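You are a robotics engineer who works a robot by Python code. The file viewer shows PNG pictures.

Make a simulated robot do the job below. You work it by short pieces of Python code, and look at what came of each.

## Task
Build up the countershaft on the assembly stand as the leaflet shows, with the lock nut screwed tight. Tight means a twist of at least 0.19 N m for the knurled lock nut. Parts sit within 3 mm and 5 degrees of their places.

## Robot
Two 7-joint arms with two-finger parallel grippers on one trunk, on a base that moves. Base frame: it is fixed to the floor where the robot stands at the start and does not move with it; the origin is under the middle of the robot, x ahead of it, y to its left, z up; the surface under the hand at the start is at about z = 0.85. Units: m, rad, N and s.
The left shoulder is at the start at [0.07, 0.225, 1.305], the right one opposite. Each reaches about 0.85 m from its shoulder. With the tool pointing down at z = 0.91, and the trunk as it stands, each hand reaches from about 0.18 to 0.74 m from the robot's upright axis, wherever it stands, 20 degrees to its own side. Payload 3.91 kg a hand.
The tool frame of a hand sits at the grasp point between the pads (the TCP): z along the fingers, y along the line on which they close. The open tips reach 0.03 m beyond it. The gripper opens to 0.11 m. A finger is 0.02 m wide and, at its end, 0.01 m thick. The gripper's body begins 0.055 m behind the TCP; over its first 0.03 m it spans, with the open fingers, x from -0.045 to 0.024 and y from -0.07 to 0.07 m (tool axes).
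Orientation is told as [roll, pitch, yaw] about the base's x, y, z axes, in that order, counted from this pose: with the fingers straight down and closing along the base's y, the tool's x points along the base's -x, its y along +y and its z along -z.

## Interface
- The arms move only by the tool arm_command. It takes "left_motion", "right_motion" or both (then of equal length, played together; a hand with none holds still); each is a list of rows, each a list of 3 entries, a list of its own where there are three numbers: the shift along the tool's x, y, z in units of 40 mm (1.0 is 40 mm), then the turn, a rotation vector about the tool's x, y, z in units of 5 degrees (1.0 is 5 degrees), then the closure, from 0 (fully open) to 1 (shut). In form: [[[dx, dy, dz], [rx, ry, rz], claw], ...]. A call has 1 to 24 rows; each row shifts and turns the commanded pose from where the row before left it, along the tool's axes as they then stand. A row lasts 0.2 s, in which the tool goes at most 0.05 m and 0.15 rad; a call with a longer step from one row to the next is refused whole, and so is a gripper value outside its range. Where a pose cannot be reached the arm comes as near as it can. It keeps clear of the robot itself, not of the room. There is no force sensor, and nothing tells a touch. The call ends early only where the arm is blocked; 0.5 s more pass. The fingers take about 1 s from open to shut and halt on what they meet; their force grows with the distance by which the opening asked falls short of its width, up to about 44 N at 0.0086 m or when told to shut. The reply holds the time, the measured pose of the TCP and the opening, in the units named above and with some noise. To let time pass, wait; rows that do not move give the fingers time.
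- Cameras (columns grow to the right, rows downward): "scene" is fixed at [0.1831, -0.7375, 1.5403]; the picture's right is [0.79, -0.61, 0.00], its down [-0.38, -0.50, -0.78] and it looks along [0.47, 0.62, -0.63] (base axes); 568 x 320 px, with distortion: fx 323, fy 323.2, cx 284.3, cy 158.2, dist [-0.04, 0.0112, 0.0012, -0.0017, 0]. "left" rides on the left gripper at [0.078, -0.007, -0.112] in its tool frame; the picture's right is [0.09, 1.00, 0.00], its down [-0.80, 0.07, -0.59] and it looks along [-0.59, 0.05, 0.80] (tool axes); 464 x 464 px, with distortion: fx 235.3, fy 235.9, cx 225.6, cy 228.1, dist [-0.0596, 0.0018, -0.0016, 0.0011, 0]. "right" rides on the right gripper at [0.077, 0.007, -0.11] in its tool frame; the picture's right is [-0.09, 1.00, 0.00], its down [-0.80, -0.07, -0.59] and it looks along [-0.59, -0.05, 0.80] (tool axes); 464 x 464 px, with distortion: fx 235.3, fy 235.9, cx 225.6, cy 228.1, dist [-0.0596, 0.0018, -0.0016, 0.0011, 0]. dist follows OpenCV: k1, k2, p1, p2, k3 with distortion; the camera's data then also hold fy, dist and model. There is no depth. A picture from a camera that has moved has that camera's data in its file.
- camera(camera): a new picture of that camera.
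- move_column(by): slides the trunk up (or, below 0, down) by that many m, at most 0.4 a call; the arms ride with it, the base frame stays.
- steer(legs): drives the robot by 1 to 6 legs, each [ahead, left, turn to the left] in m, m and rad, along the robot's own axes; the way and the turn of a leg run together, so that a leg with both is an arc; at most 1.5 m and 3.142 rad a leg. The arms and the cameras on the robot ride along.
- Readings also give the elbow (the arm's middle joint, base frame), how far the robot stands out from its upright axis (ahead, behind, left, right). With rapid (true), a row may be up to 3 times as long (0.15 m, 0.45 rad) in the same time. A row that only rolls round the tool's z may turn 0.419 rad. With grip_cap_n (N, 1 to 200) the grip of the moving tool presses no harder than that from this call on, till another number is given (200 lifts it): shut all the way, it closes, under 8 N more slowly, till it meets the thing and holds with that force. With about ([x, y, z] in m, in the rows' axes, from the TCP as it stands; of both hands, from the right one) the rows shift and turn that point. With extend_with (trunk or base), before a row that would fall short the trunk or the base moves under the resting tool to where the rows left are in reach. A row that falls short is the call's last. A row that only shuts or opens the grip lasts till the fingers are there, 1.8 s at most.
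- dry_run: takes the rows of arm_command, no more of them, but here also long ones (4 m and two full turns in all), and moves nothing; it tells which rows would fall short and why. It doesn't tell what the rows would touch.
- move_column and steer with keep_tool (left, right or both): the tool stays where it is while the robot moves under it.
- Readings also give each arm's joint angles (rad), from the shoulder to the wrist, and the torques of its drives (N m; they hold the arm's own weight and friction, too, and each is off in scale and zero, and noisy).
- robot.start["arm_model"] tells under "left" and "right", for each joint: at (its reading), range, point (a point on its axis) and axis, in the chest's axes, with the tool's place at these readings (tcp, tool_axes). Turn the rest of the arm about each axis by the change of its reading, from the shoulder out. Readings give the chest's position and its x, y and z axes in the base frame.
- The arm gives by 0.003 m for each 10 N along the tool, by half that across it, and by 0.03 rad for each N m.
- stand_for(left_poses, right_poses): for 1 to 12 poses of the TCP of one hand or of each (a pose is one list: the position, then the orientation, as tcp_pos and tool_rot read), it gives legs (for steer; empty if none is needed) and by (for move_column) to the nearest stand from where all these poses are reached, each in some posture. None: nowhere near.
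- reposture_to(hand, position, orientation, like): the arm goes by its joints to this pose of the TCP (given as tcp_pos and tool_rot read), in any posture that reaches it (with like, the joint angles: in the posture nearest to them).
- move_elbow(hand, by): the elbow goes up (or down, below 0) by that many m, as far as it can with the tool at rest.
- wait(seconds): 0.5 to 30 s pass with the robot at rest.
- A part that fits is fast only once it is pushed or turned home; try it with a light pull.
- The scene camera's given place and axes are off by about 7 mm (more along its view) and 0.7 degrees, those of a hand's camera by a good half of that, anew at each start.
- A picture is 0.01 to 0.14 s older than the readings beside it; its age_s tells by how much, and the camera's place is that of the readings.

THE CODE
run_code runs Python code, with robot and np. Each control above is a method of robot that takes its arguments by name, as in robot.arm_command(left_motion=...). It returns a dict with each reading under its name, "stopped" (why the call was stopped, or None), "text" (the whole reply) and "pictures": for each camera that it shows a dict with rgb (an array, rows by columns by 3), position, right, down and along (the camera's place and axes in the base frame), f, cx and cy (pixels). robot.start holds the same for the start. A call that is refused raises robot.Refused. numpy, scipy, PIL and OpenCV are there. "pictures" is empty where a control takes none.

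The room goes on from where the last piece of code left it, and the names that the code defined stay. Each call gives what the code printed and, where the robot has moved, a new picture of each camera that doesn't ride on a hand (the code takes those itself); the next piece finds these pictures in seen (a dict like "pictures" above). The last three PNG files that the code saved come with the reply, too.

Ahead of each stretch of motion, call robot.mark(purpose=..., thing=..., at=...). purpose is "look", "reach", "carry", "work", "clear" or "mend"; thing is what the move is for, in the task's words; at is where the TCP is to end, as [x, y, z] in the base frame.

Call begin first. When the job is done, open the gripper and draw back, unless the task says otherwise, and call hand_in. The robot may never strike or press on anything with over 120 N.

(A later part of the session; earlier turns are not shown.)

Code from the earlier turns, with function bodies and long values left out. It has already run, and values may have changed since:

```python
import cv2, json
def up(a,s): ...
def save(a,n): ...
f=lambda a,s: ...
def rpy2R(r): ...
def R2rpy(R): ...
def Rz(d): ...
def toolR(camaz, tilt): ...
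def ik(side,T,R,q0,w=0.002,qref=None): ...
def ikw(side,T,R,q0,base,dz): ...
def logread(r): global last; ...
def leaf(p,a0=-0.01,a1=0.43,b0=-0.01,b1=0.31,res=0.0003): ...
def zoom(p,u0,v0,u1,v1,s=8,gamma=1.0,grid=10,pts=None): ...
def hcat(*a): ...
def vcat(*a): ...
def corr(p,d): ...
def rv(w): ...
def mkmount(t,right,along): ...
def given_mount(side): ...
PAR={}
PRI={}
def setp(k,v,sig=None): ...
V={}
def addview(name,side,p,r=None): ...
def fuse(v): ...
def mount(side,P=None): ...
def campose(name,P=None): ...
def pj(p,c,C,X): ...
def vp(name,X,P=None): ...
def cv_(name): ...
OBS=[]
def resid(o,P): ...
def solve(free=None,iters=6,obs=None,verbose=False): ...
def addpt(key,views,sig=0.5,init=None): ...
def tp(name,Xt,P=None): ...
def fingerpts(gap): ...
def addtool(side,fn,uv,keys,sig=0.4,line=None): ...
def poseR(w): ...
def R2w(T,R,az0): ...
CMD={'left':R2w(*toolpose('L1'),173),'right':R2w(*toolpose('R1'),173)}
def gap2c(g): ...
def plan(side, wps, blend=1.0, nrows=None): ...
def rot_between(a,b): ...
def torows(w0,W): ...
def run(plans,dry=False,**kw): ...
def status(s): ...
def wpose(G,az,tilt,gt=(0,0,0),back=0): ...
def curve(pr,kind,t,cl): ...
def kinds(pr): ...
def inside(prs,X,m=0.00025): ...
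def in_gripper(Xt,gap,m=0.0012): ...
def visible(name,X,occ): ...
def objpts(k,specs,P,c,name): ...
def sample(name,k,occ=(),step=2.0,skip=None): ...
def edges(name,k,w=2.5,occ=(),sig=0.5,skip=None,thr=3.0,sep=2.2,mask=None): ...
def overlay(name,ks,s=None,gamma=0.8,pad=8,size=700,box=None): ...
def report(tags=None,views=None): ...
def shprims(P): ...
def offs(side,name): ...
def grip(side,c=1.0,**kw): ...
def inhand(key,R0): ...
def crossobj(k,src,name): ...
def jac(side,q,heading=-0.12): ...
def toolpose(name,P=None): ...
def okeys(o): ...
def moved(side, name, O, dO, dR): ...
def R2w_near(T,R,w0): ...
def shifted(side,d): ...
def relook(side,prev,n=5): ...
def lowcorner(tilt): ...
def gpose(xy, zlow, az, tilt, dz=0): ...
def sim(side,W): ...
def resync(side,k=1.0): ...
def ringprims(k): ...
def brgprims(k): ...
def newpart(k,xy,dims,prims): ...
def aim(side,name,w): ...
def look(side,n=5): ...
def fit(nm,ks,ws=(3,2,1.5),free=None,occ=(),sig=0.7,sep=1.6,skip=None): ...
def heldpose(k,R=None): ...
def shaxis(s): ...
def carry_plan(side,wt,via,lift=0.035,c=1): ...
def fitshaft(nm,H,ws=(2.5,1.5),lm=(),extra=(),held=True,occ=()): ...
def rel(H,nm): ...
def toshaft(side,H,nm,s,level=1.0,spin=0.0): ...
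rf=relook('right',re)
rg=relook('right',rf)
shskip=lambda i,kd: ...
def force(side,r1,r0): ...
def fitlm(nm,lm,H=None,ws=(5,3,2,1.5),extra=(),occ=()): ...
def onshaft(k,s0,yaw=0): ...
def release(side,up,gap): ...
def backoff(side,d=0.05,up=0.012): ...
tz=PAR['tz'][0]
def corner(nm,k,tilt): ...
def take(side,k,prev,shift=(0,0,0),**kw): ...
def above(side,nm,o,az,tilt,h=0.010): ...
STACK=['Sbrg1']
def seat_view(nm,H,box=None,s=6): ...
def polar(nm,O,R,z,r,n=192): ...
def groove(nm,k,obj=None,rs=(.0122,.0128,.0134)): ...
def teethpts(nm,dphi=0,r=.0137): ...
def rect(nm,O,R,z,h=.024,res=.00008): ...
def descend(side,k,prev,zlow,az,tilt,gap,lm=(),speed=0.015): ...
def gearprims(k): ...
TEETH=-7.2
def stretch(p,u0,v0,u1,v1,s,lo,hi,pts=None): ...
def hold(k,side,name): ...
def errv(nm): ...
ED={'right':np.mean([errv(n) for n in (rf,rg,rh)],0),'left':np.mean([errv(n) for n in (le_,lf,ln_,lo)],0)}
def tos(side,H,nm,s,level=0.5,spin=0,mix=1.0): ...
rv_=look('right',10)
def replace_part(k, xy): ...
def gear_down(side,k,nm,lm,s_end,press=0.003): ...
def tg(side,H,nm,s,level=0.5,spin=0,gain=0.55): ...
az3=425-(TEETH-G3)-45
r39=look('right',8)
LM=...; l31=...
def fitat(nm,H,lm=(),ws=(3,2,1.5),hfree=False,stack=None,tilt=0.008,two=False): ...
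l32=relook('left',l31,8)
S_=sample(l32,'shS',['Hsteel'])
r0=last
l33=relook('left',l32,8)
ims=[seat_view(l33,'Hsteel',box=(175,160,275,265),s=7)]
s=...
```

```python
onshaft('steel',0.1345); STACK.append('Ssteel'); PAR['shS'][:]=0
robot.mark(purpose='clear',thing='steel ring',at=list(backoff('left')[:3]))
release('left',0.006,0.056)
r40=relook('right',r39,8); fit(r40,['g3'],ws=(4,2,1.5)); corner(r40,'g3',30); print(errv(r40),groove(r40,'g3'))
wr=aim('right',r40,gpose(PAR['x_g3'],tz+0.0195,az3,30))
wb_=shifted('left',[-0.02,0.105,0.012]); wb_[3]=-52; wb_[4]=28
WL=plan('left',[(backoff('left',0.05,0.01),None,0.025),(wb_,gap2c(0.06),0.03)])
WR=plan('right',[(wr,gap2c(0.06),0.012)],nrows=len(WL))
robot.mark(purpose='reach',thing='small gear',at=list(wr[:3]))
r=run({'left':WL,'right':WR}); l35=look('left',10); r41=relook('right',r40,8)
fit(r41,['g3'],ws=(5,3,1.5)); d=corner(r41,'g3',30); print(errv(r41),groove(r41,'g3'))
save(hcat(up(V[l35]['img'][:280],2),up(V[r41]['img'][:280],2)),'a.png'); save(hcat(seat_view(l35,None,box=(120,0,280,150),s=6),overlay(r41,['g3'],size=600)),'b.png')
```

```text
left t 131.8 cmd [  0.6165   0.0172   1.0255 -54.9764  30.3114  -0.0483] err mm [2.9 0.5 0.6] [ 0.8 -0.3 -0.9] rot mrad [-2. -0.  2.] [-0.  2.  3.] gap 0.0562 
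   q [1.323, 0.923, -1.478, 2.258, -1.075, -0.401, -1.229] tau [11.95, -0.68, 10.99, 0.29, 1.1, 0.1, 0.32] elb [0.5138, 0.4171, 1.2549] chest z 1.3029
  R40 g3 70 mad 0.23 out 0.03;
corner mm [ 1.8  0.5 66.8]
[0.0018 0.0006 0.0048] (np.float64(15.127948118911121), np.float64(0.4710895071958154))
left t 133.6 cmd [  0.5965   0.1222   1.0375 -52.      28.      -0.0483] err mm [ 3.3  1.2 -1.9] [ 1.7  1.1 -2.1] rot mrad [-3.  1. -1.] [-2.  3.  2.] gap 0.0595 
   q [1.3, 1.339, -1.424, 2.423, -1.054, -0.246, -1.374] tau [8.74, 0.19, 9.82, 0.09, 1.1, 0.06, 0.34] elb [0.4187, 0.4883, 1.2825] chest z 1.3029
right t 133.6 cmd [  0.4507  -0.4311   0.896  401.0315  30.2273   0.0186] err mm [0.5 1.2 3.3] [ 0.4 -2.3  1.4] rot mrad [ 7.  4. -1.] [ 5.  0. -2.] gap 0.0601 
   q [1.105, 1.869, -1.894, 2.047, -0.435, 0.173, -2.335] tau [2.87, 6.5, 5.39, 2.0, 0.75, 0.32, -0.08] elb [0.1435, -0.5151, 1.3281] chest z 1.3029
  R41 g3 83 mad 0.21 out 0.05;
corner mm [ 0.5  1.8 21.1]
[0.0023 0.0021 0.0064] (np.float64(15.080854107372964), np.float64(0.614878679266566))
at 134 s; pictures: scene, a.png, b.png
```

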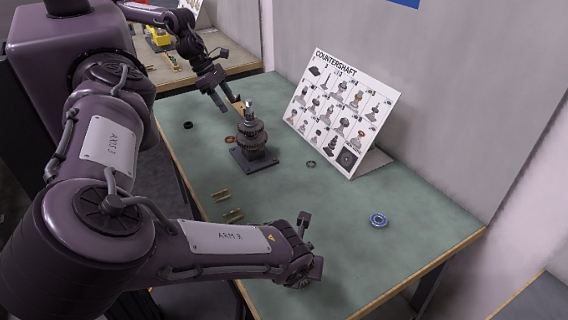

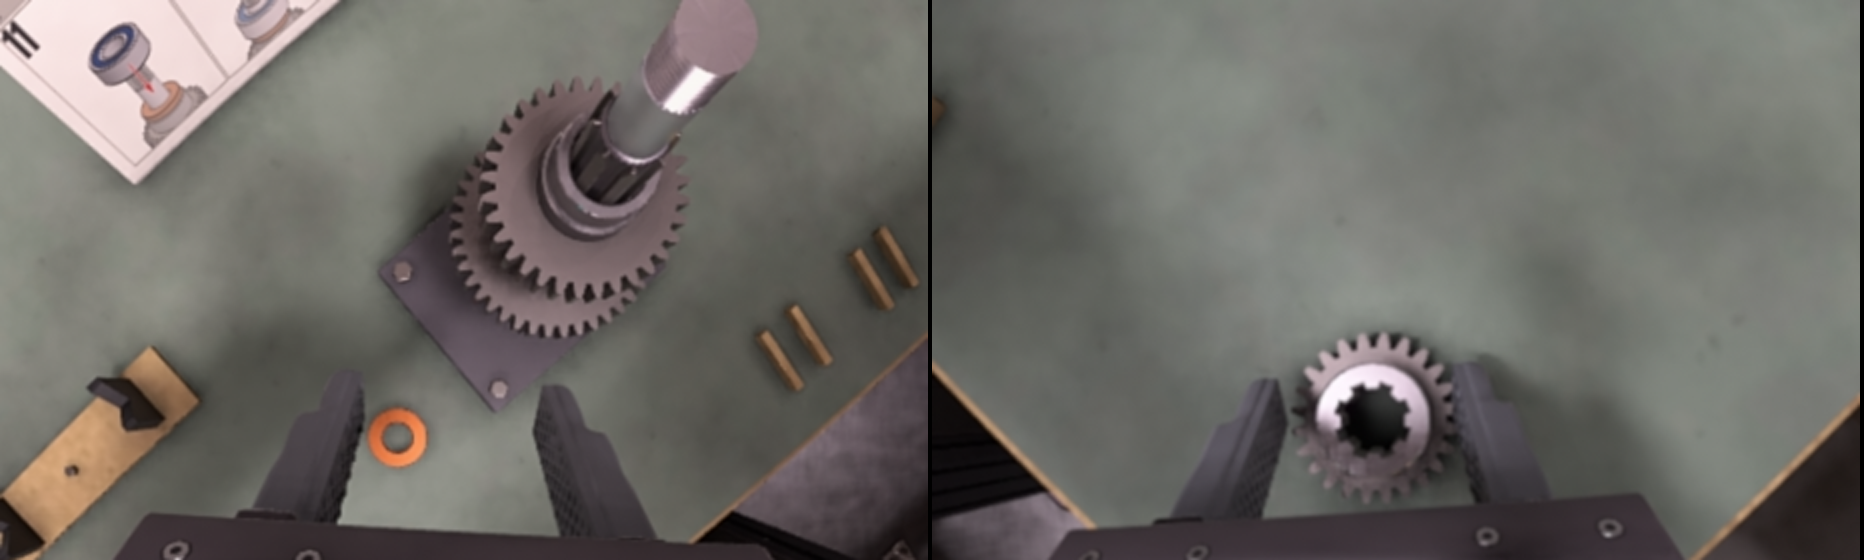

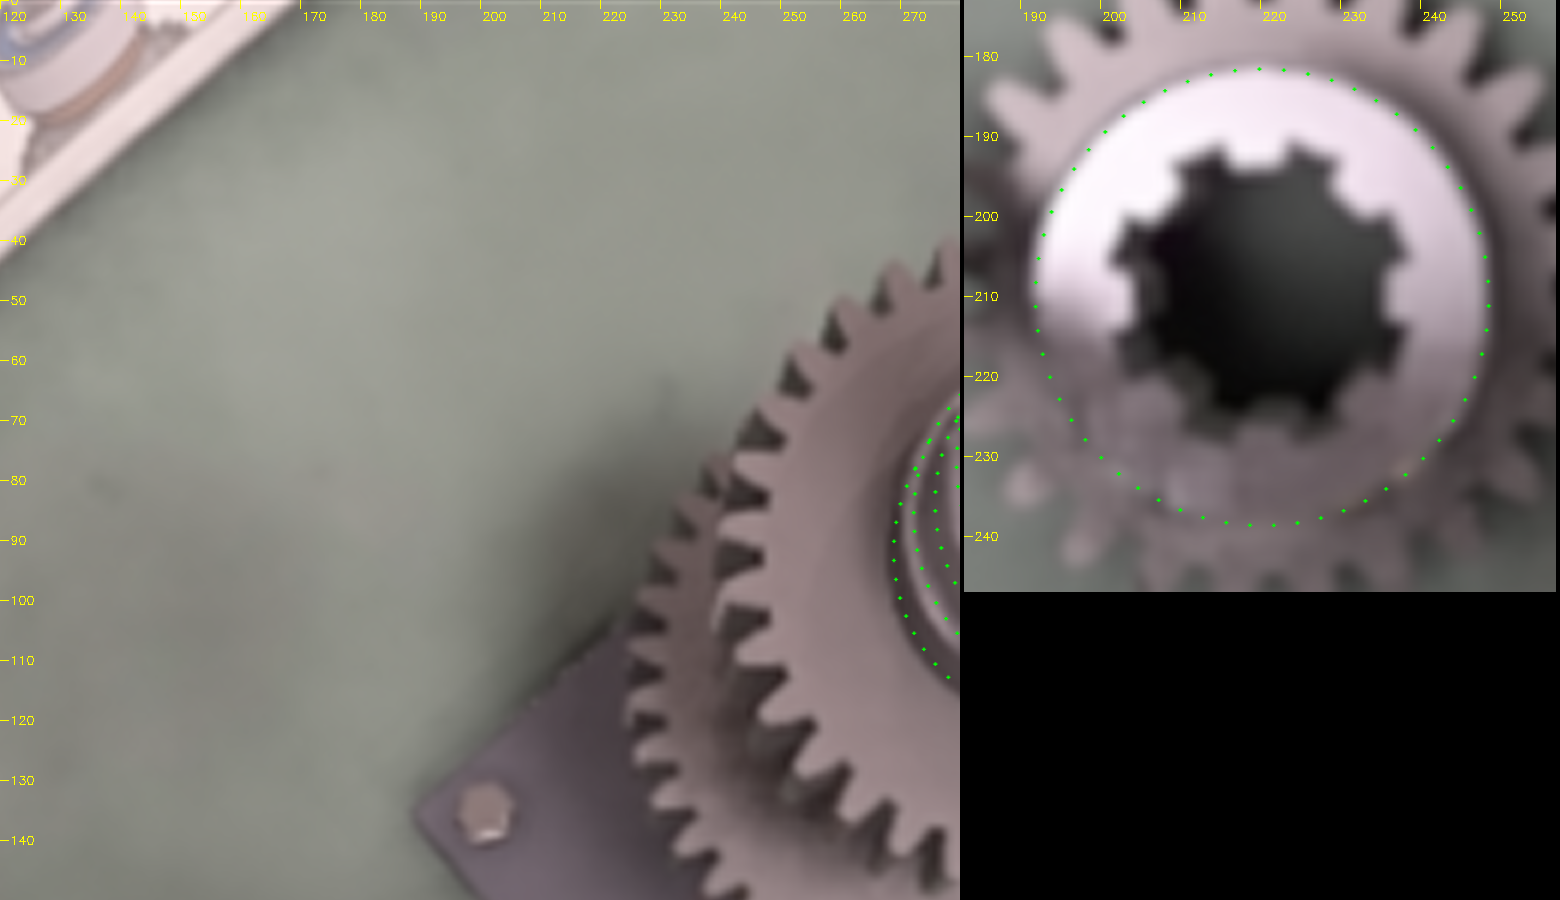

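```python
r42,o=take('right','g3',r41,(-0.0003,-0.0012,-0.0015)); g=groove(r42,'g3','Hg3'); print(g,errv(r42))
azp=CMD['right'][3]+(TEETH-g[0])+45; print(azp)
wt=above('right',r42,o,azp,30,0.009); w2=wt.copy(); w2[:3]+=[-0.005,-0.10,0.018]; wt[:3]+=errv(r42)*np.array([1,1,0.5])-ED['right']*np.array([1,1,0.5])+np.array([0,0,0]); 
WR=carry_plan('right',wt,[[0.57,-0.27,1.02,412,30,0],w2],lift=0.04)
# copper model
PAR['d_copper'][:]=[.0198,.0102,.0035]; PRI['d_copper']=(PAR['d_copper'].copy(),np.ones(3)*.002)
for k,uv in dict(pC=(379,271),pB=(496,412),lbl=(135,184),w1=(200,403),w3=(151,346)).items(): addpt(k,{l35:f(uv,2)},0.6)
solve(free=['v_'+l35],iters=4)
for w_ in (2.5,1.5):
    for v in [l35,rv_,rg,rf,'L0']: edges(v,'copper',w_,sig=0.7,sep=1.3,occ=['shS','stand']+(['Sg1'] if v==rv_ else ['Hbrg1'] if v in(rg,rf) else []))
    sd=solve(free=['x_copper','d_copper','v_'+l35],iters=3)
print(PAR['x_copper'],PAR['d_copper'],errv(l35))
wl=gpose(PAR['x_copper'],tz+.001,-45,0,0.04); wl[:3]-=errv(l35); wm=wl.copy(); wm[2]+=0.05; wm[4]=6; wm[1]+=0.006
WL=plan('left',[(wm,None,0.03),(wl,gap2c(0.06),0.03)],nrows=len(WR))
t=run({'left':WL,'right':WR},dry=True); print(len(WR),t)
print(np.array([(x[:3]+poseR(x)@o)-shaxis(PAR['sh'][10]) for x in WR])[-8:])
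print([round(np.linalg.norm((x[:3]+poseR(x)@mount('left')[0]-shaxis(0))[:2]),3) for x in WL],[round((x[:3]+poseR(x)@mount('left')[0])[2],3) for x in WL])
```

```text
right t 134.9 cmd [  0.4504  -0.4323   0.8945 401.0315  30.2273   0.0186] err mm [2.2 2.5 1.4] [-0.1 -1.7  1.8] rot mrad [ 1. -2. -2.] [ 2. -4. -3.] gap 0.0411 
   q [1.101, 1.869, -1.901, 2.046, -0.419, 0.169, -2.34] tau [2.47, 6.2, 5.06, 2.03, 0.55, 0.44, -0.04] elb [0.1435, -0.5151, 1.3281] chest z 1.3006
  R42 Hg3 72 mad 0.21 out 0.00;
in hand [-0.0195 -0.0003  0.0458] axis [-0.0001  0.0003  1.    ]
(np.float64(15.315792606724571), np.float64(0.5196872468201122)) [0.0033 0.0028 0.0056]
423.51571746693077
[0.611  0.1507] [0.0198 0.0102 0.003 ] [ 0.0027  0.0003 -0.001 ]
18 every row is in reach
[[-0.0245 -0.1722 -0.0265]
 [-0.0177 -0.1413 -0.0068]
 [-0.0119 -0.1103  0.0081]
 [-0.0076 -0.0795  0.0171]
 [-0.0049 -0.05    0.0192]
 [-0.003  -0.0214  0.018 ]
 [-0.0016  0.0005  0.0123]
 [-0.0016  0.0007  0.0051]]
[np.float64(0.101), np.float64(0.101), np.float64(0.1), np.float64(0.1), np.float64(0.1), np.float64(0.101), np.float64(0.102), np.float64(0.103), np.float64(0.104), np.float64(0.105), np.float64(0.106), np.float64(0.106), np.float64(0.105), np.float64(0.104), np.float64(0.103), np.float64(0.102), np.float64(0.1), np.float64(0.099)] [np.float64(1.172), np.float64(1.165), np.float64(1.159), np.float64(1.152), np.float64(1.145), np.float64(1.138), np.float64(1.131), np.float64(1.123), np.float64(1.115), np.float64(1.106), np.float64(1.097), np.float64(1.087), np.float64(1.077), np.float64(1.068), np.float64(1.059), np.float64(1.05), np.float64(1.041), np.float64(1.036)]
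at 135 s; pictures: scene
```

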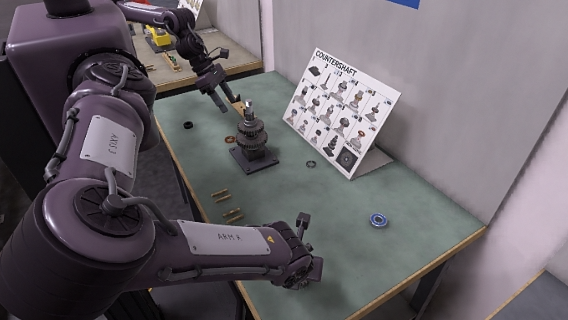

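```python
robot.mark(purpose='carry',thing='small gear',at=list(wpose(shaxis(0.145),azp,30,o)[:3]))
r=run({'left':WL,'right':WR}); r43=look('right',12); l36=look('left',8)
LMR=['nut']
fitat(r43,'Hg3',LMR,ws=(2.5,1.5),two=True,tilt=0.004); print(groove(r43,'g3','Hg3'),errv(r43))
S_=sample(r43,'shS',['Hg3'])
save(hcat(seat_view(r43,'Hg3',box=(178,168,258,248),s=8),stretch(V[r43]['p'],195,187,245,232,14,10,150,np.vstack([x[3] for x in S_]))),'a.png')
save(hcat(up(V[l36]['img'][:280],2),up(V[r43]['img'][:280],2)),'b.png')
```

```text
left t 139.7 cmd [  0.6083   0.1504   0.9227 -45.       0.       0.    ] err mm [ 1.6  0.9 -1. ] [ 1.2  1.1 -1.7] rot mrad [-5.  4. -2.] [-4.  2.  1.] gap 0.0595 
   q [1.445, 0.906, -1.819, 2.009, -1.281, -0.215, -1.155] tau [12.34, -1.04, 10.6, -0.15, -0.13, 0.2, 0.29] elb [0.5198, 0.4127, 1.2707] chest z 1.2998
right t 139.7 cmd [  0.6185   0.0074   1.124  423.5157  30.       0.    ] err mm [ 0.9 -1.4  1. ] [ 1.4 -3.6  0.5] rot mrad [ 2.  2. -6.] [ 2. -0. -8.] gap 0.041 
   q [1.616, 0.494, -1.422, 2.03, -1.208, -0.058, -1.248] tau [16.64, 0.14, 9.25, -1.1, 1.4, -0.19, -0.08] elb [0.4968, -0.3886, 1.315] chest z 1.2998
  R43 Hg3 72 mad 0.18 out 0.06;  R43 shS 18 mad 0.47 out 0.11;  R43 nut 10 mad 0.23 out 0.10;  R43 Sg2 16 mad 0.41 out 0.25;  R43 Ssteel 17 mad 0.48 out 0.12;
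Hg3 R43 height on shaft 214.7 off mm [-3.02  0.28] axis [0.003 0.005] shaft axis [ 0.001 -0.   ]
(np.float64(-6.660955436283118), np.float64(0.3348580974403413)) [-0.0008 -0.0008  0.0016]
at 140 s; pictures: scene, a.png, b.png
```

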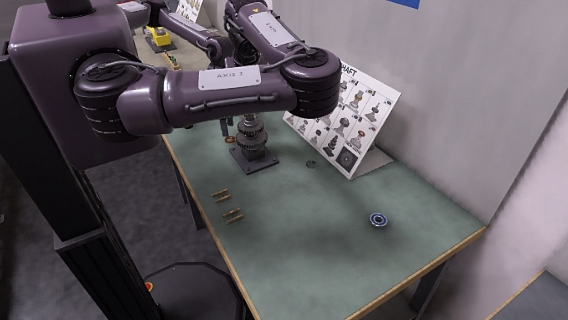

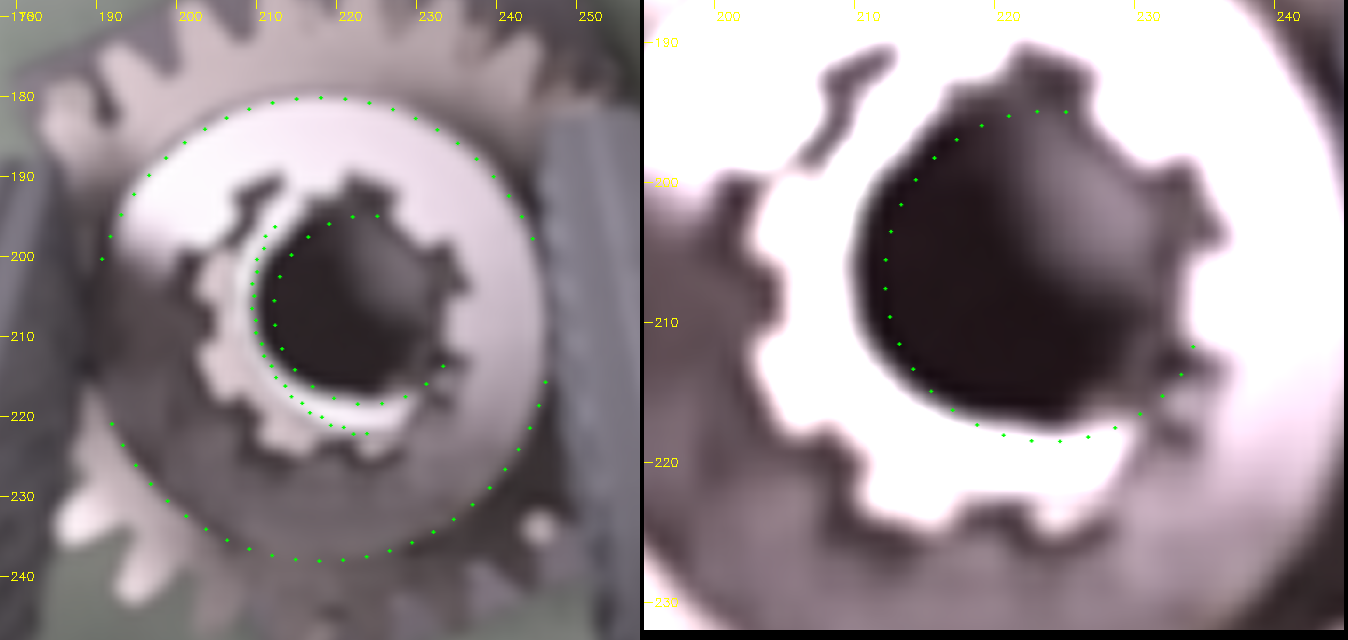

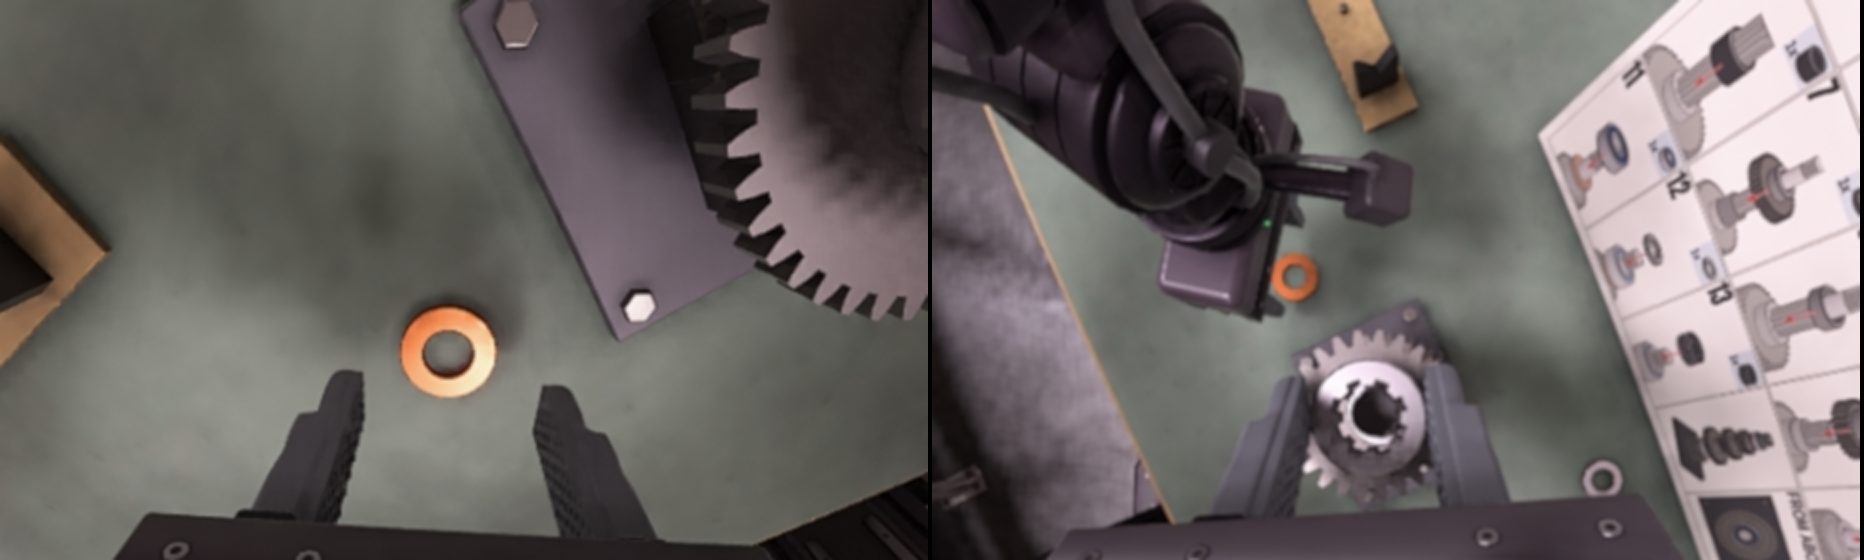

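```python
OBS[:]=[o for o in OBS if o['view']!=r43]
for k,uv in dict(w1=(1367-932,131),w3=(1418-932,108),lbl=(1538-932,136),pC=(1420-932,299)).items(): addpt(k,{r43:f(uv,2)},0.6)
PAR['v_'+r43][:]=0; solve(free=['v_'+r43],iters=6,obs=[o for o in OBS if o['view']==r43])
LMR=['copper']
fitat(r43,'Hg3',LMR,ws=(2,1.5),two=True,tilt=0.004,stack=[]); print(groove(r43,'g3','Hg3'),errv(r43))
S_=sample(r43,'shS',['Hg3'])
save(hcat(seat_view(r43,'Hg3',box=(178,168,258,248),s=8),stretch(V[r43]['p'],195,187,245,232,14,10,150,np.vstack([x[3] for x in S_]))),'a.png')
```

```text
R43 Hg3 72 mad 0.18 out 0.06;  R43 shS 27 mad 0.14 out 0.07;  R43 copper 19 mad 0.22 out 0.05;
Hg3 R43 height on shaft 213.0 off mm [-1.74 -1.19] axis [0.001 0.007] shaft axis [ 0.002 -0.001]
(np.float64(-6.591499976582973), np.float64(0.3348580974403413)) [ 0.0003 -0.0021  0.0002]
at 140 s; pictures: a.png
```

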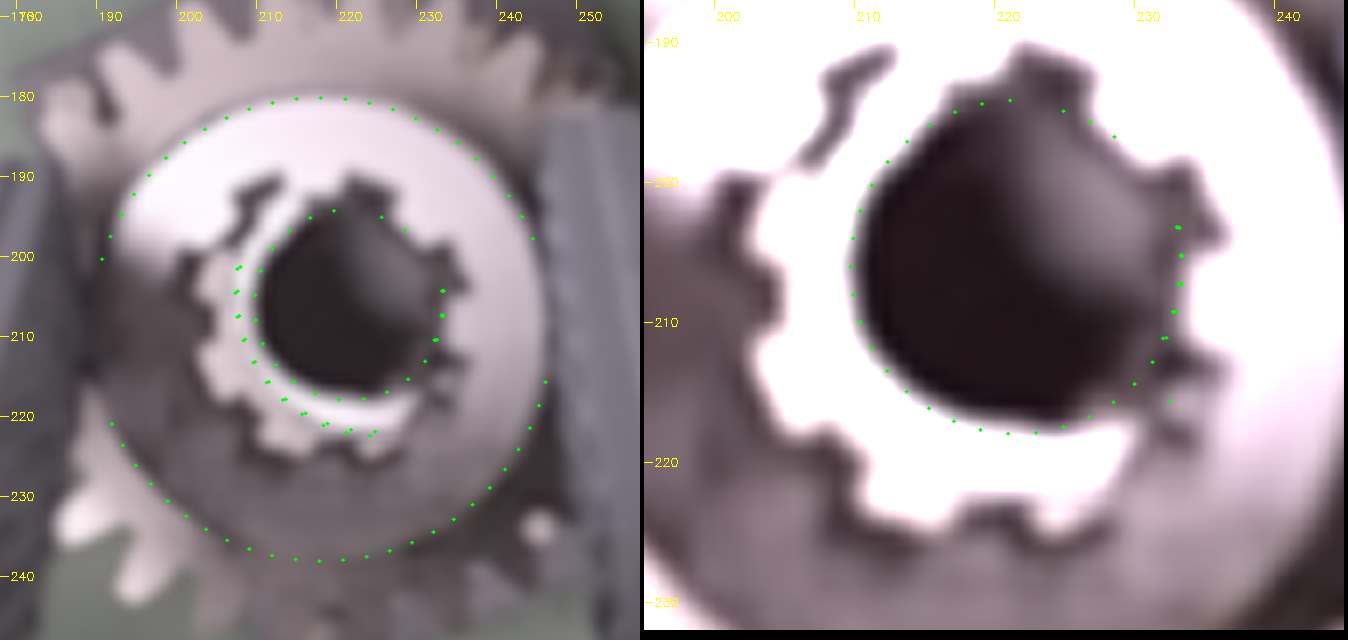

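```python
def track(prev,nm):
    ob=[o for o in OBS if o['view']==prev and o['n'] is None]
    if not ob: return
    p0=np.float32([o['uv'][0] for o in ob]); X=np.array([PAR[o['keys'][0]] for o in ob]); p1=(p0+vp(nm,X)-vp(prev,X)).astype(np.float32)
    g=lambda n:np.clip(V[n]['img'].mean(2),0,255).astype(np.uint8)
    q,st,er=cv2.calcOpticalFlowPyrLK(g(prev),g(nm),p0[:,None],p1[:,None].copy(),winSize=(11,11),maxLevel=1,flags=cv2.OPTFLOW_USE_INITIAL_FLOW)
    for o,a,b,s_,e_ in zip(ob,q[:,0],p1,st[:,0],er[:,0]):
        if s_ and e_<10 and np.linalg.norm(a-b)<5 and 6<a[0]<458 and 6<a[1]<250: addpt(o['keys'][0],{nm:tuple(a)},0.6)
    solve(free=['v_'+nm],iters=4,obs=[o for o in OBS if o['view']==nm])
_relook=relook
def relook(side,prev,n=8):
    nm=_relook(side,prev,n); track(prev,nm); return nm
def bore(nm,H,lo=10,hi=150):
    S_=sample(nm,'shS',[H]); u=195 if V[nm]['side']=='right' else 200
    return stretch(V[nm]['p'],u,186,u+50,234,12,lo,hi,np.vstack([x[3] for x in S_]) if S_ else None)
w=tos('right','Hg3',r43,0.2095,level=0.5,spin=-0.4,mix=0.7); print(w-CMD['right'])
r=run({'right':plan('right',[(w,1,0.003)])})
r44=relook('right',r43,12); O,R,s,d=fitat(r44,'Hg3',LMR,ws=(2.5,1.5),tilt=0.004,stack=[]); print(errv(r44))
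save(hcat(seat_view(r44,'Hg3',box=(178,168,258,248),s=8),bore(r44,'Hg3')),'a.png')
```

```text
[ 0.0008  0.     -0.005  -0.4779  0.1932  0.1544]
right t 141.2 cmd [  0.6193   0.0074   1.119  423.0378  30.1932   0.1544] err mm [0.8 0.9 1.3] [ 1.9 -2.7  1.5] rot mrad [-3.  2.  1.] [-3. -1.  1.] gap 0.041 
   q [1.609, 0.49, -1.429, 2.026, -1.201, -0.066, -1.251] tau [17.33, -0.33, 9.6, -0.67, 1.33, -0.28, -0.03] elb [0.4994, -0.3874, 1.3118] chest z 1.2998
  R44 Hg3 70 mad 0.12 out 0.04;  R44 shS 34 mad 0.21 out 0.12;  R44 copper 22 mad 0.10 out 0.05;
Hg3 R44 height on shaft 208.5 off mm [-1.47  0.14] axis [0.001 0.007] shaft axis [ 0.003 -0.   ]
[ 0.     -0.0006  0.0006]
at 141 s; pictures: scene, a.png
```

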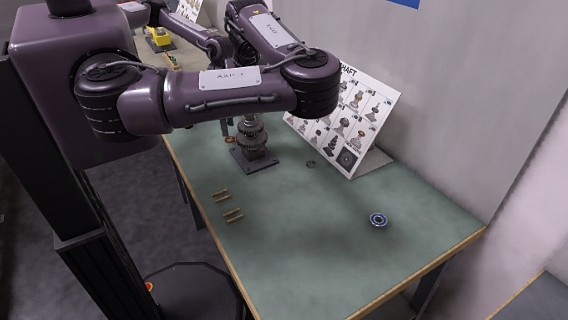

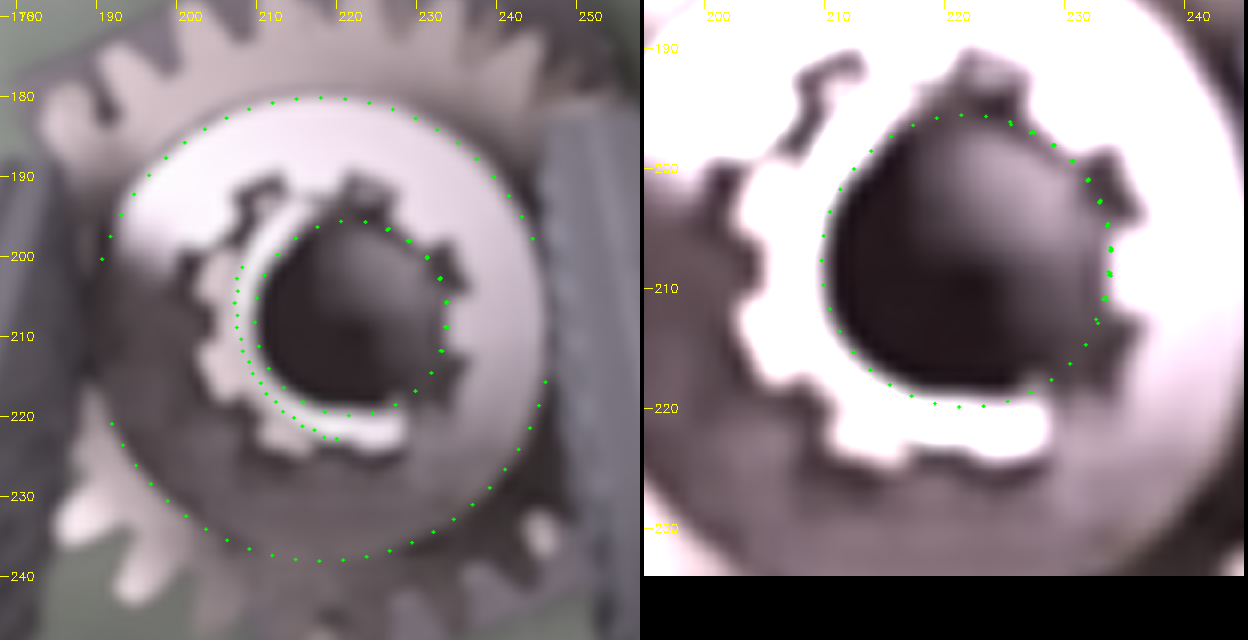

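```python
r0=last
run({'right':plan('right',[(tg('right','Hg3',r44,0.2080,0,gain=0.75),1,0.002),(tg('right','Hg3',r44,0.198,0,gain=0.75),1,0.004)],blend=0.2)}); force('right',last,r0)
r45=relook('right',r44); O,R,s,d=fitat(r45,'Hg3',LMR,ws=(2.5,1.5),tilt=0.004,stack=[]); ims=[bore(r45,'Hg3',10,200)]
if s<0.202:
    run({'right':plan('right',[(tg('right','Hg3',r45,0.19,gain=0.5),1,0.008),(tg('right','Hg3',r45,0.1715,gain=0.5),1,0.01)],blend=0.2)}); force('right',last,r0)
    r46=relook('right',r45); O,R,s,d=fitat(r46,'Hg3',LMR,ws=(3,2,1.5),tilt=0.004,stack=[]); print(groove(r46,'g3','Hg3')); ims.append(bore(r46,'Hg3',10,230))
save(hcat(*ims),'a.png')
```

```text
right t 142.5 cmd [  0.6204   0.0073   1.1085 423.0378  30.1932   0.1544] err mm [0.2 1.4 1.5] [ 0.  -1.4  0.3] rot mrad [-3.  2.  1.] [-2. -2. -1.] gap 0.041 
   q [1.59, 0.49, -1.445, 2.023, -1.185, -0.089, -1.267] tau [17.19, 0.86, 9.52, -0.81, 1.42, -0.1, -0.08] elb [0.5021, -0.3877, 1.3085] chest z 1.2997
force on hand (N) [ 0.   2.  -0.3]
  R45 Hg3 72 mad 0.18 out 0.06;  R45 shS 35 mad 0.51 out 0.14;  R45 copper 20 mad 0.11 out 0.05;
Hg3 R45 height on shaft 198.1 off mm [-0.87  0.76] axis [0.    0.007] shaft axis [ 0.002 -0.   ]
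right t 143.8 cmd [  0.6208   0.0067   1.0819 422.9492  30.3519   0.3294] err mm [1.  1.1 1.7] [ 2.4 -1.8  1.4] rot mrad [1. 6. 0.] [ 3.  3. -1.] gap 0.041 
   q [1.536, 0.501, -1.482, 2.012, -1.134, -0.136, -1.316] tau [17.79, 0.19, 9.55, -0.82, 1.62, -0.38, -0.07] elb [0.4958, -0.389, 1.2946] chest z 1.2998
force on hand (N) [-0.5  0.7 -0.6]
  R46 Hg3 74 mad 0.17 out 0.01;  R46 shS 45 mad 0.13 out 0.02;  R46 copper 23 mad 0.13 out 0.00;
Hg3 R46 height on shaft 173.6 off mm [1.39 0.29] axis [ 0.007 -0.002] shaft axis [0.    0.001]
(np.float64(-6.4587619477090925), np.float64(0.41917304130743394))
at 144 s; pictures: scene, a.png
```

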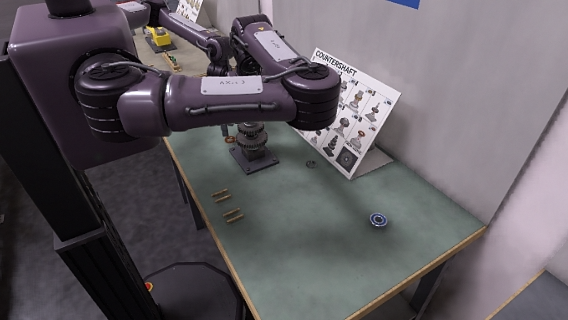

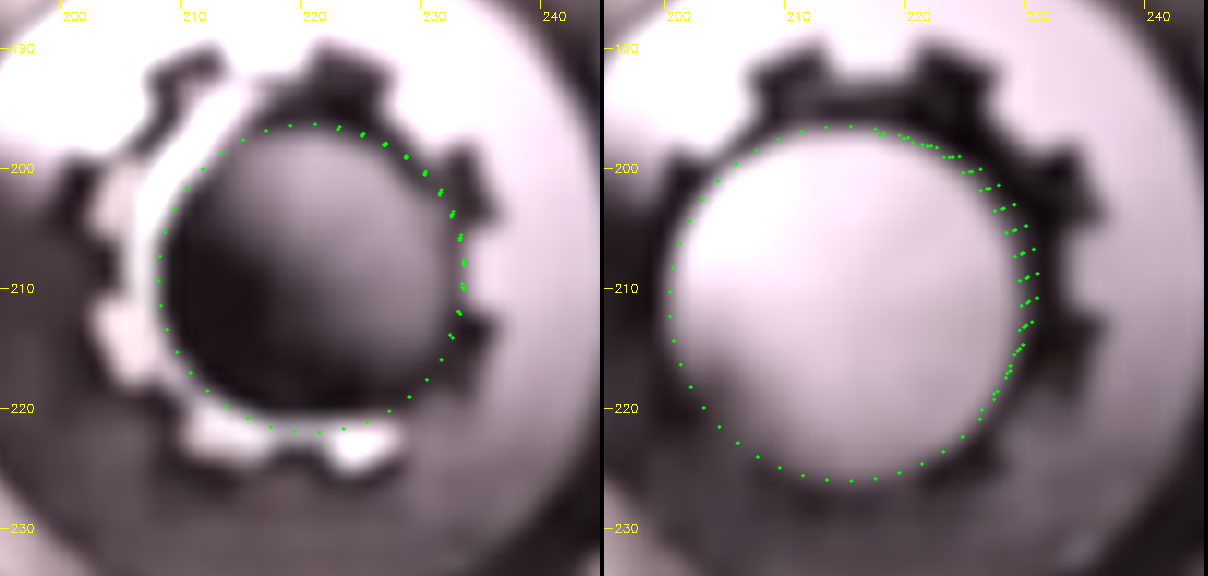

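```python
r0=last
run({'right':plan('right',[(tg('right','Hg3',r46,0.169,spin=-0.4,gain=0.7),1,0.003),(tg('right','Hg3',r46,0.158,spin=-0.4,gain=0.7),1,0.004)],blend=0.2)}); force('right',last,r0)
r47=relook('right',r46); O,R,s,d=fitat(r47,'Hg3',LMR,ws=(3,2,1.5),tilt=0.005,stack=[]); ims=[seat_view(r47,'Hg3',box=(172,165,262,255),s=7)]
if s<0.162:
    run({'right':plan('right',[(tg('right','Hg3',r47,0.1405,0.3),1,0.005)])}); force('right',last,r0)
    r48=relook('right',r47); O,R,s,d=fitat(r48,'Hg3',LMR,ws=(4,3,2,1.5),tilt=0.005,stack=[]); ims.append(seat_view(r48,'Hg3',box=(172,165,262,255),s=7))
save(hcat(*ims),'a.png')
```

```text
right t 145.3 cmd [  0.6196   0.0066   1.0663 422.6689  30.3771   0.0927] err mm [1.  2.3 1.8] [ 1.4 -3.3  1.2] rot mrad [-2.  5. -0.] [-1.  1. -1.] gap 0.041 
   q [1.51, 0.501, -1.506, 2.012, -1.114, -0.176, -1.328] tau [16.88, 0.02, 9.54, -0.68, 1.57, -0.42, -0.12] elb [0.4975, -0.3903, 1.2837] chest z 1.2998
force on hand (N) [ 0.1 -0.8  1.3]
  R47 Hg3 73 mad 0.14 out 0.01;  R47 shS 51 mad 0.18 out 0.00;  R47 copper 25 mad 0.12 out 0.00;
Hg3 R47 height on shaft 157.3 off mm [ 0.15 -0.3 ] axis [0.003 0.004] shaft axis [-0.001  0.   ]
right t 146.6 cmd [  0.6195   0.0067   1.0495 422.6811  30.456    0.0687] err mm [-0.3  1.3  2.9] [ 1.9 -1.2  1.8] rot mrad [-2.  3.  1.] [-2.  2. -0.] gap 0.041 
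   q [1.48, 0.501, -1.531, 2.005, -1.084, -0.211, -1.356] tau [15.79, 0.14, 8.66, -0.08, 1.52, -0.27, -0.08] elb [0.4931, -0.3919, 1.2752] chest z 1.2998
force on hand (N) [ 1.5 -0.4  2.9]
  R48 Hg3 73 mad 0.15 out 0.03;  R48 shS 55 mad 0.11 out 0.00;  R48 copper 27 mad 0.17 out 0.00;
Hg3 R48 height on shaft 141.6 off mm [-0.01 -0.2 ] axis [0.001 0.003] shaft axis [-0.     0.001]
at 147 s; pictures: scene, a.png
```

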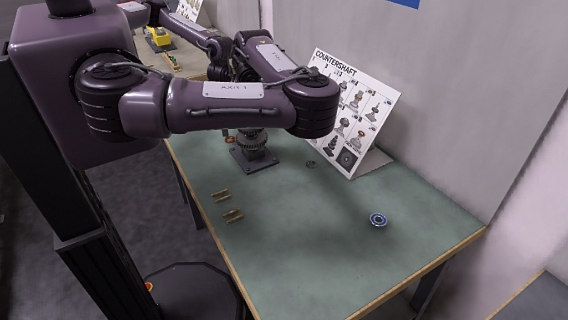

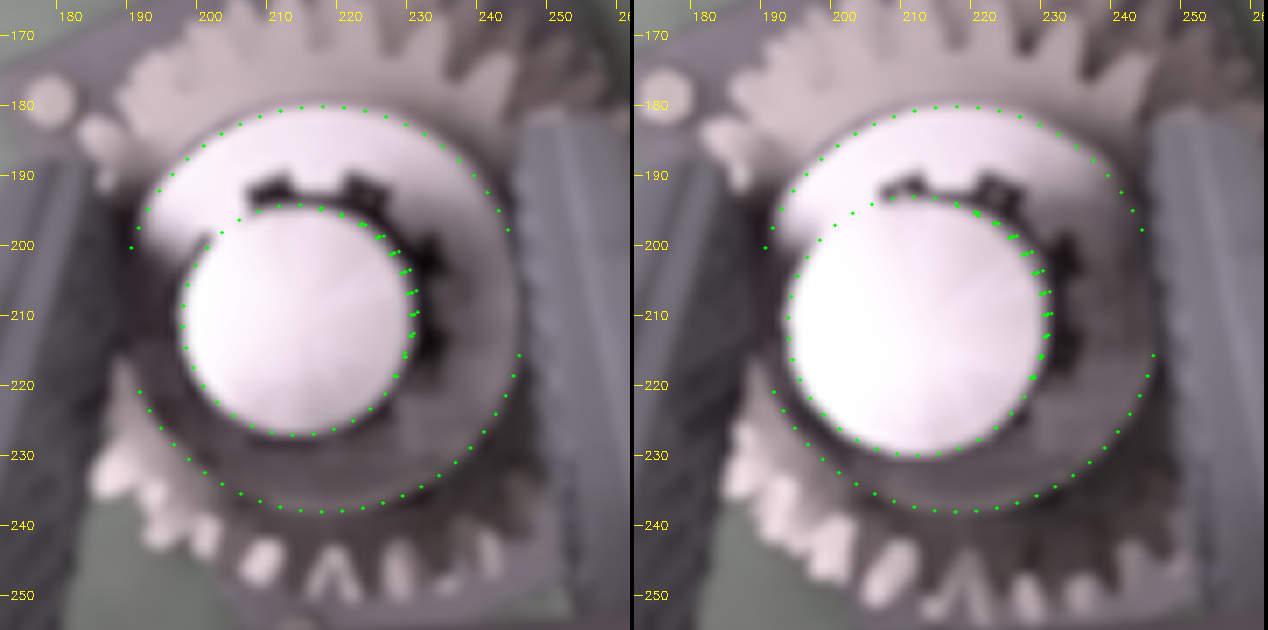

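```python
robot.mark(purpose='work',thing='small gear',at=list(CMD['right'][:3]-[0,0,0.002]))
r0=last
run({'right':plan('right',[(shifted('right',[0,0,-0.005]),1,0.003)])}); F=force('right',last,r0)
r49=relook('right',r48); O,R,s,d=fitat(r49,'Hg3',LMR,ws=(3,2,1.5),tilt=0.005,stack=[])
l37=relook('left',l36)
for k,uv in dict(pC=(460,8),pB=(620,340),w1=(107,251)).items(): addpt(k,{l37:f(uv,2)},0.7)
solve(free=['v_'+l37],iters=4); fit(l37,['copper'],ws=(3,2,1.5),sep=1.3,free=['v_'+l37,'x_copper','d_copper']); corner(l37,'copper',0); print(errv(l37),PAR['d_copper'])
save(hcat(overlay(l37,['copper'],size=600),up(V[l37]['img'][:280],2)),'a.png')
```

```text
right t 147.4 cmd [  0.6195   0.0067   1.0445 422.6811  30.456    0.0687] err mm [-0.7  1.1  7.7] [-1.  -2.4  6.4] rot mrad [ 3. -2. -2.] [ 4. -4. -3.] gap 0.041 
   q [1.475, 0.506, -1.532, 2.007, -1.075, -0.216, -1.363] tau [13.06, -0.5, 4.24, -0.02, 0.28, -0.05, -0.08] elb [0.496, -0.3917, 1.2763] chest z 1.3007
force on hand (N) [ 0.6 -0.8  9.4]
  R49 Hg3 74 mad 0.16 out 0.04;  R49 shS 55 mad 0.17 out 0.00;  R49 copper 28 mad 0.16 out 0.00;
Hg3 R49 height on shaft 141.6 off mm [ 0.03 -0.07] axis [-0.005 -0.002] shaft axis [-0.002 -0.   ]
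  L37 copper 85 mad 0.27 out 0.05;
corner mm [-1.6 -0.2 42.4]
[0.0012 0.0005 0.0004] [0.0196 0.0105 0.0031]
at 147 s; pictures: scene, a.png
```

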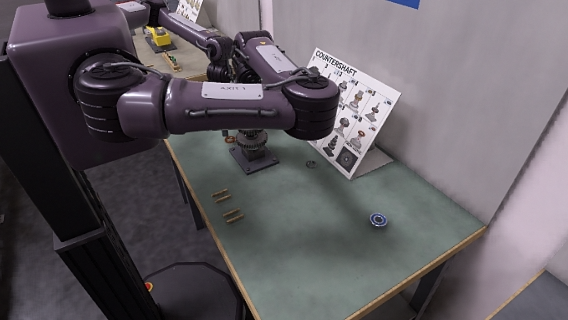

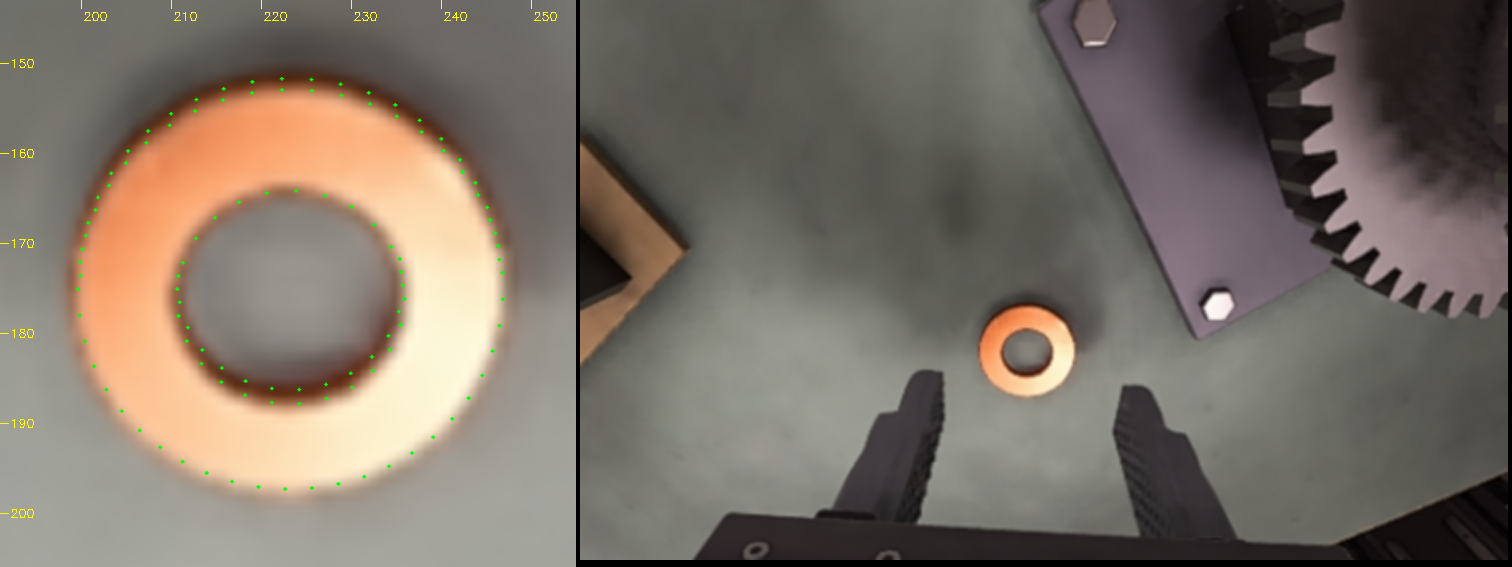

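```python
onshaft('g3',0.144); STACK.append('Sg3'); PAR['shS'][:]=0
robot.mark(purpose='clear',thing='small gear',at=list(backoff('right')[:3]))
release('right',0.005,0.06)
wb_=shifted('right',[-0.02,-0.10,0.005]); wb_[3]=425
WR=plan('right',[(backoff('right',0.045,0.008),None,0.025),(wb_,gap2c(0.066),0.03)])
wl=aim('left',l37,gpose(PAR['x_copper'],tz+0.0035,-45,0)); WL=plan('left',[(wl,gap2c(0.056),0.012)],nrows=len(WR))
robot.mark(purpose='reach',thing='copper washer',at=list(wl[:3]))
r0=last
r=run({'left':WL,'right':WR}); force('left',last,r0); r50=look('right',10); l38=relook('left',l37)
fit(l38,['copper'],ws=(4,2,1.5),sep=1.3); d=corner(l38,'copper',0); print(errv(l38))
save(hcat(up(V[l38]['img'][:280],2),up(V[r50]['img'][:280],2)),'a.png')
save(seat_view(r50,None,box=(130,0,270,170),s=6),'b.png')
```

```text
right t 148.0 cmd [  0.6195   0.0067   1.0495 422.6811  30.456    0.0687] err mm [1.2 0.7 1.1] [ 1.8 -2.8  1.1] rot mrad [ 3. -1. -2.] [ 5. -4. -2.] gap 0.0599 
   q [1.473, 0.508, -1.532, 2.009, -1.073, -0.218, -1.365] tau [15.94, -0.46, 7.45, 0.91, 0.88, -0.19, -0.01] elb [0.4935, -0.3927, 1.2764] chest z 1.3008
left t 150.2 cmd [  0.6098   0.1505   0.8837 -44.8098  -0.0589   0.303 ] err mm [2.5 1.  1.3] [0.3 0.7 0.7] rot mrad [-7.  4. -5.] [-5.  6. -3.] gap 0.0563 
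   q [1.368, 0.866, -1.855, 1.92, -1.196, -0.272, -1.215] tau [12.82, -0.24, 10.31, 0.49, -0.05, 0.2, 0.28] elb [0.5251, 0.4011, 1.253] chest z 1.3018
right t 150.2 cmd [  0.5995  -0.0933   1.0545 425.      30.456    0.0687] err mm [1.3 0.  1.3] [ 1.7 -2.5 -0.9] rot mrad [-1.  4.  1.] [ 1. -1. -3.] gap 0.066 
   q [1.471, 0.878, -1.522, 2.187, -1.052, -0.087, -1.559] tau [13.85, -0.2, 7.08, 0.4, 1.07, 0.0, -0.04] elb [0.4198, -0.4728, 1.2798] chest z 1.3018
force on hand (N) [ 0.4 -0.8 -0.1]
  L38 copper 135 mad 0.40 out 0.13;
corner mm [ 1.5 -1.6  4.7]
[ 0.0027 -0.001   0.0016]
at 150 s; pictures: scene, a.png, b.png
```

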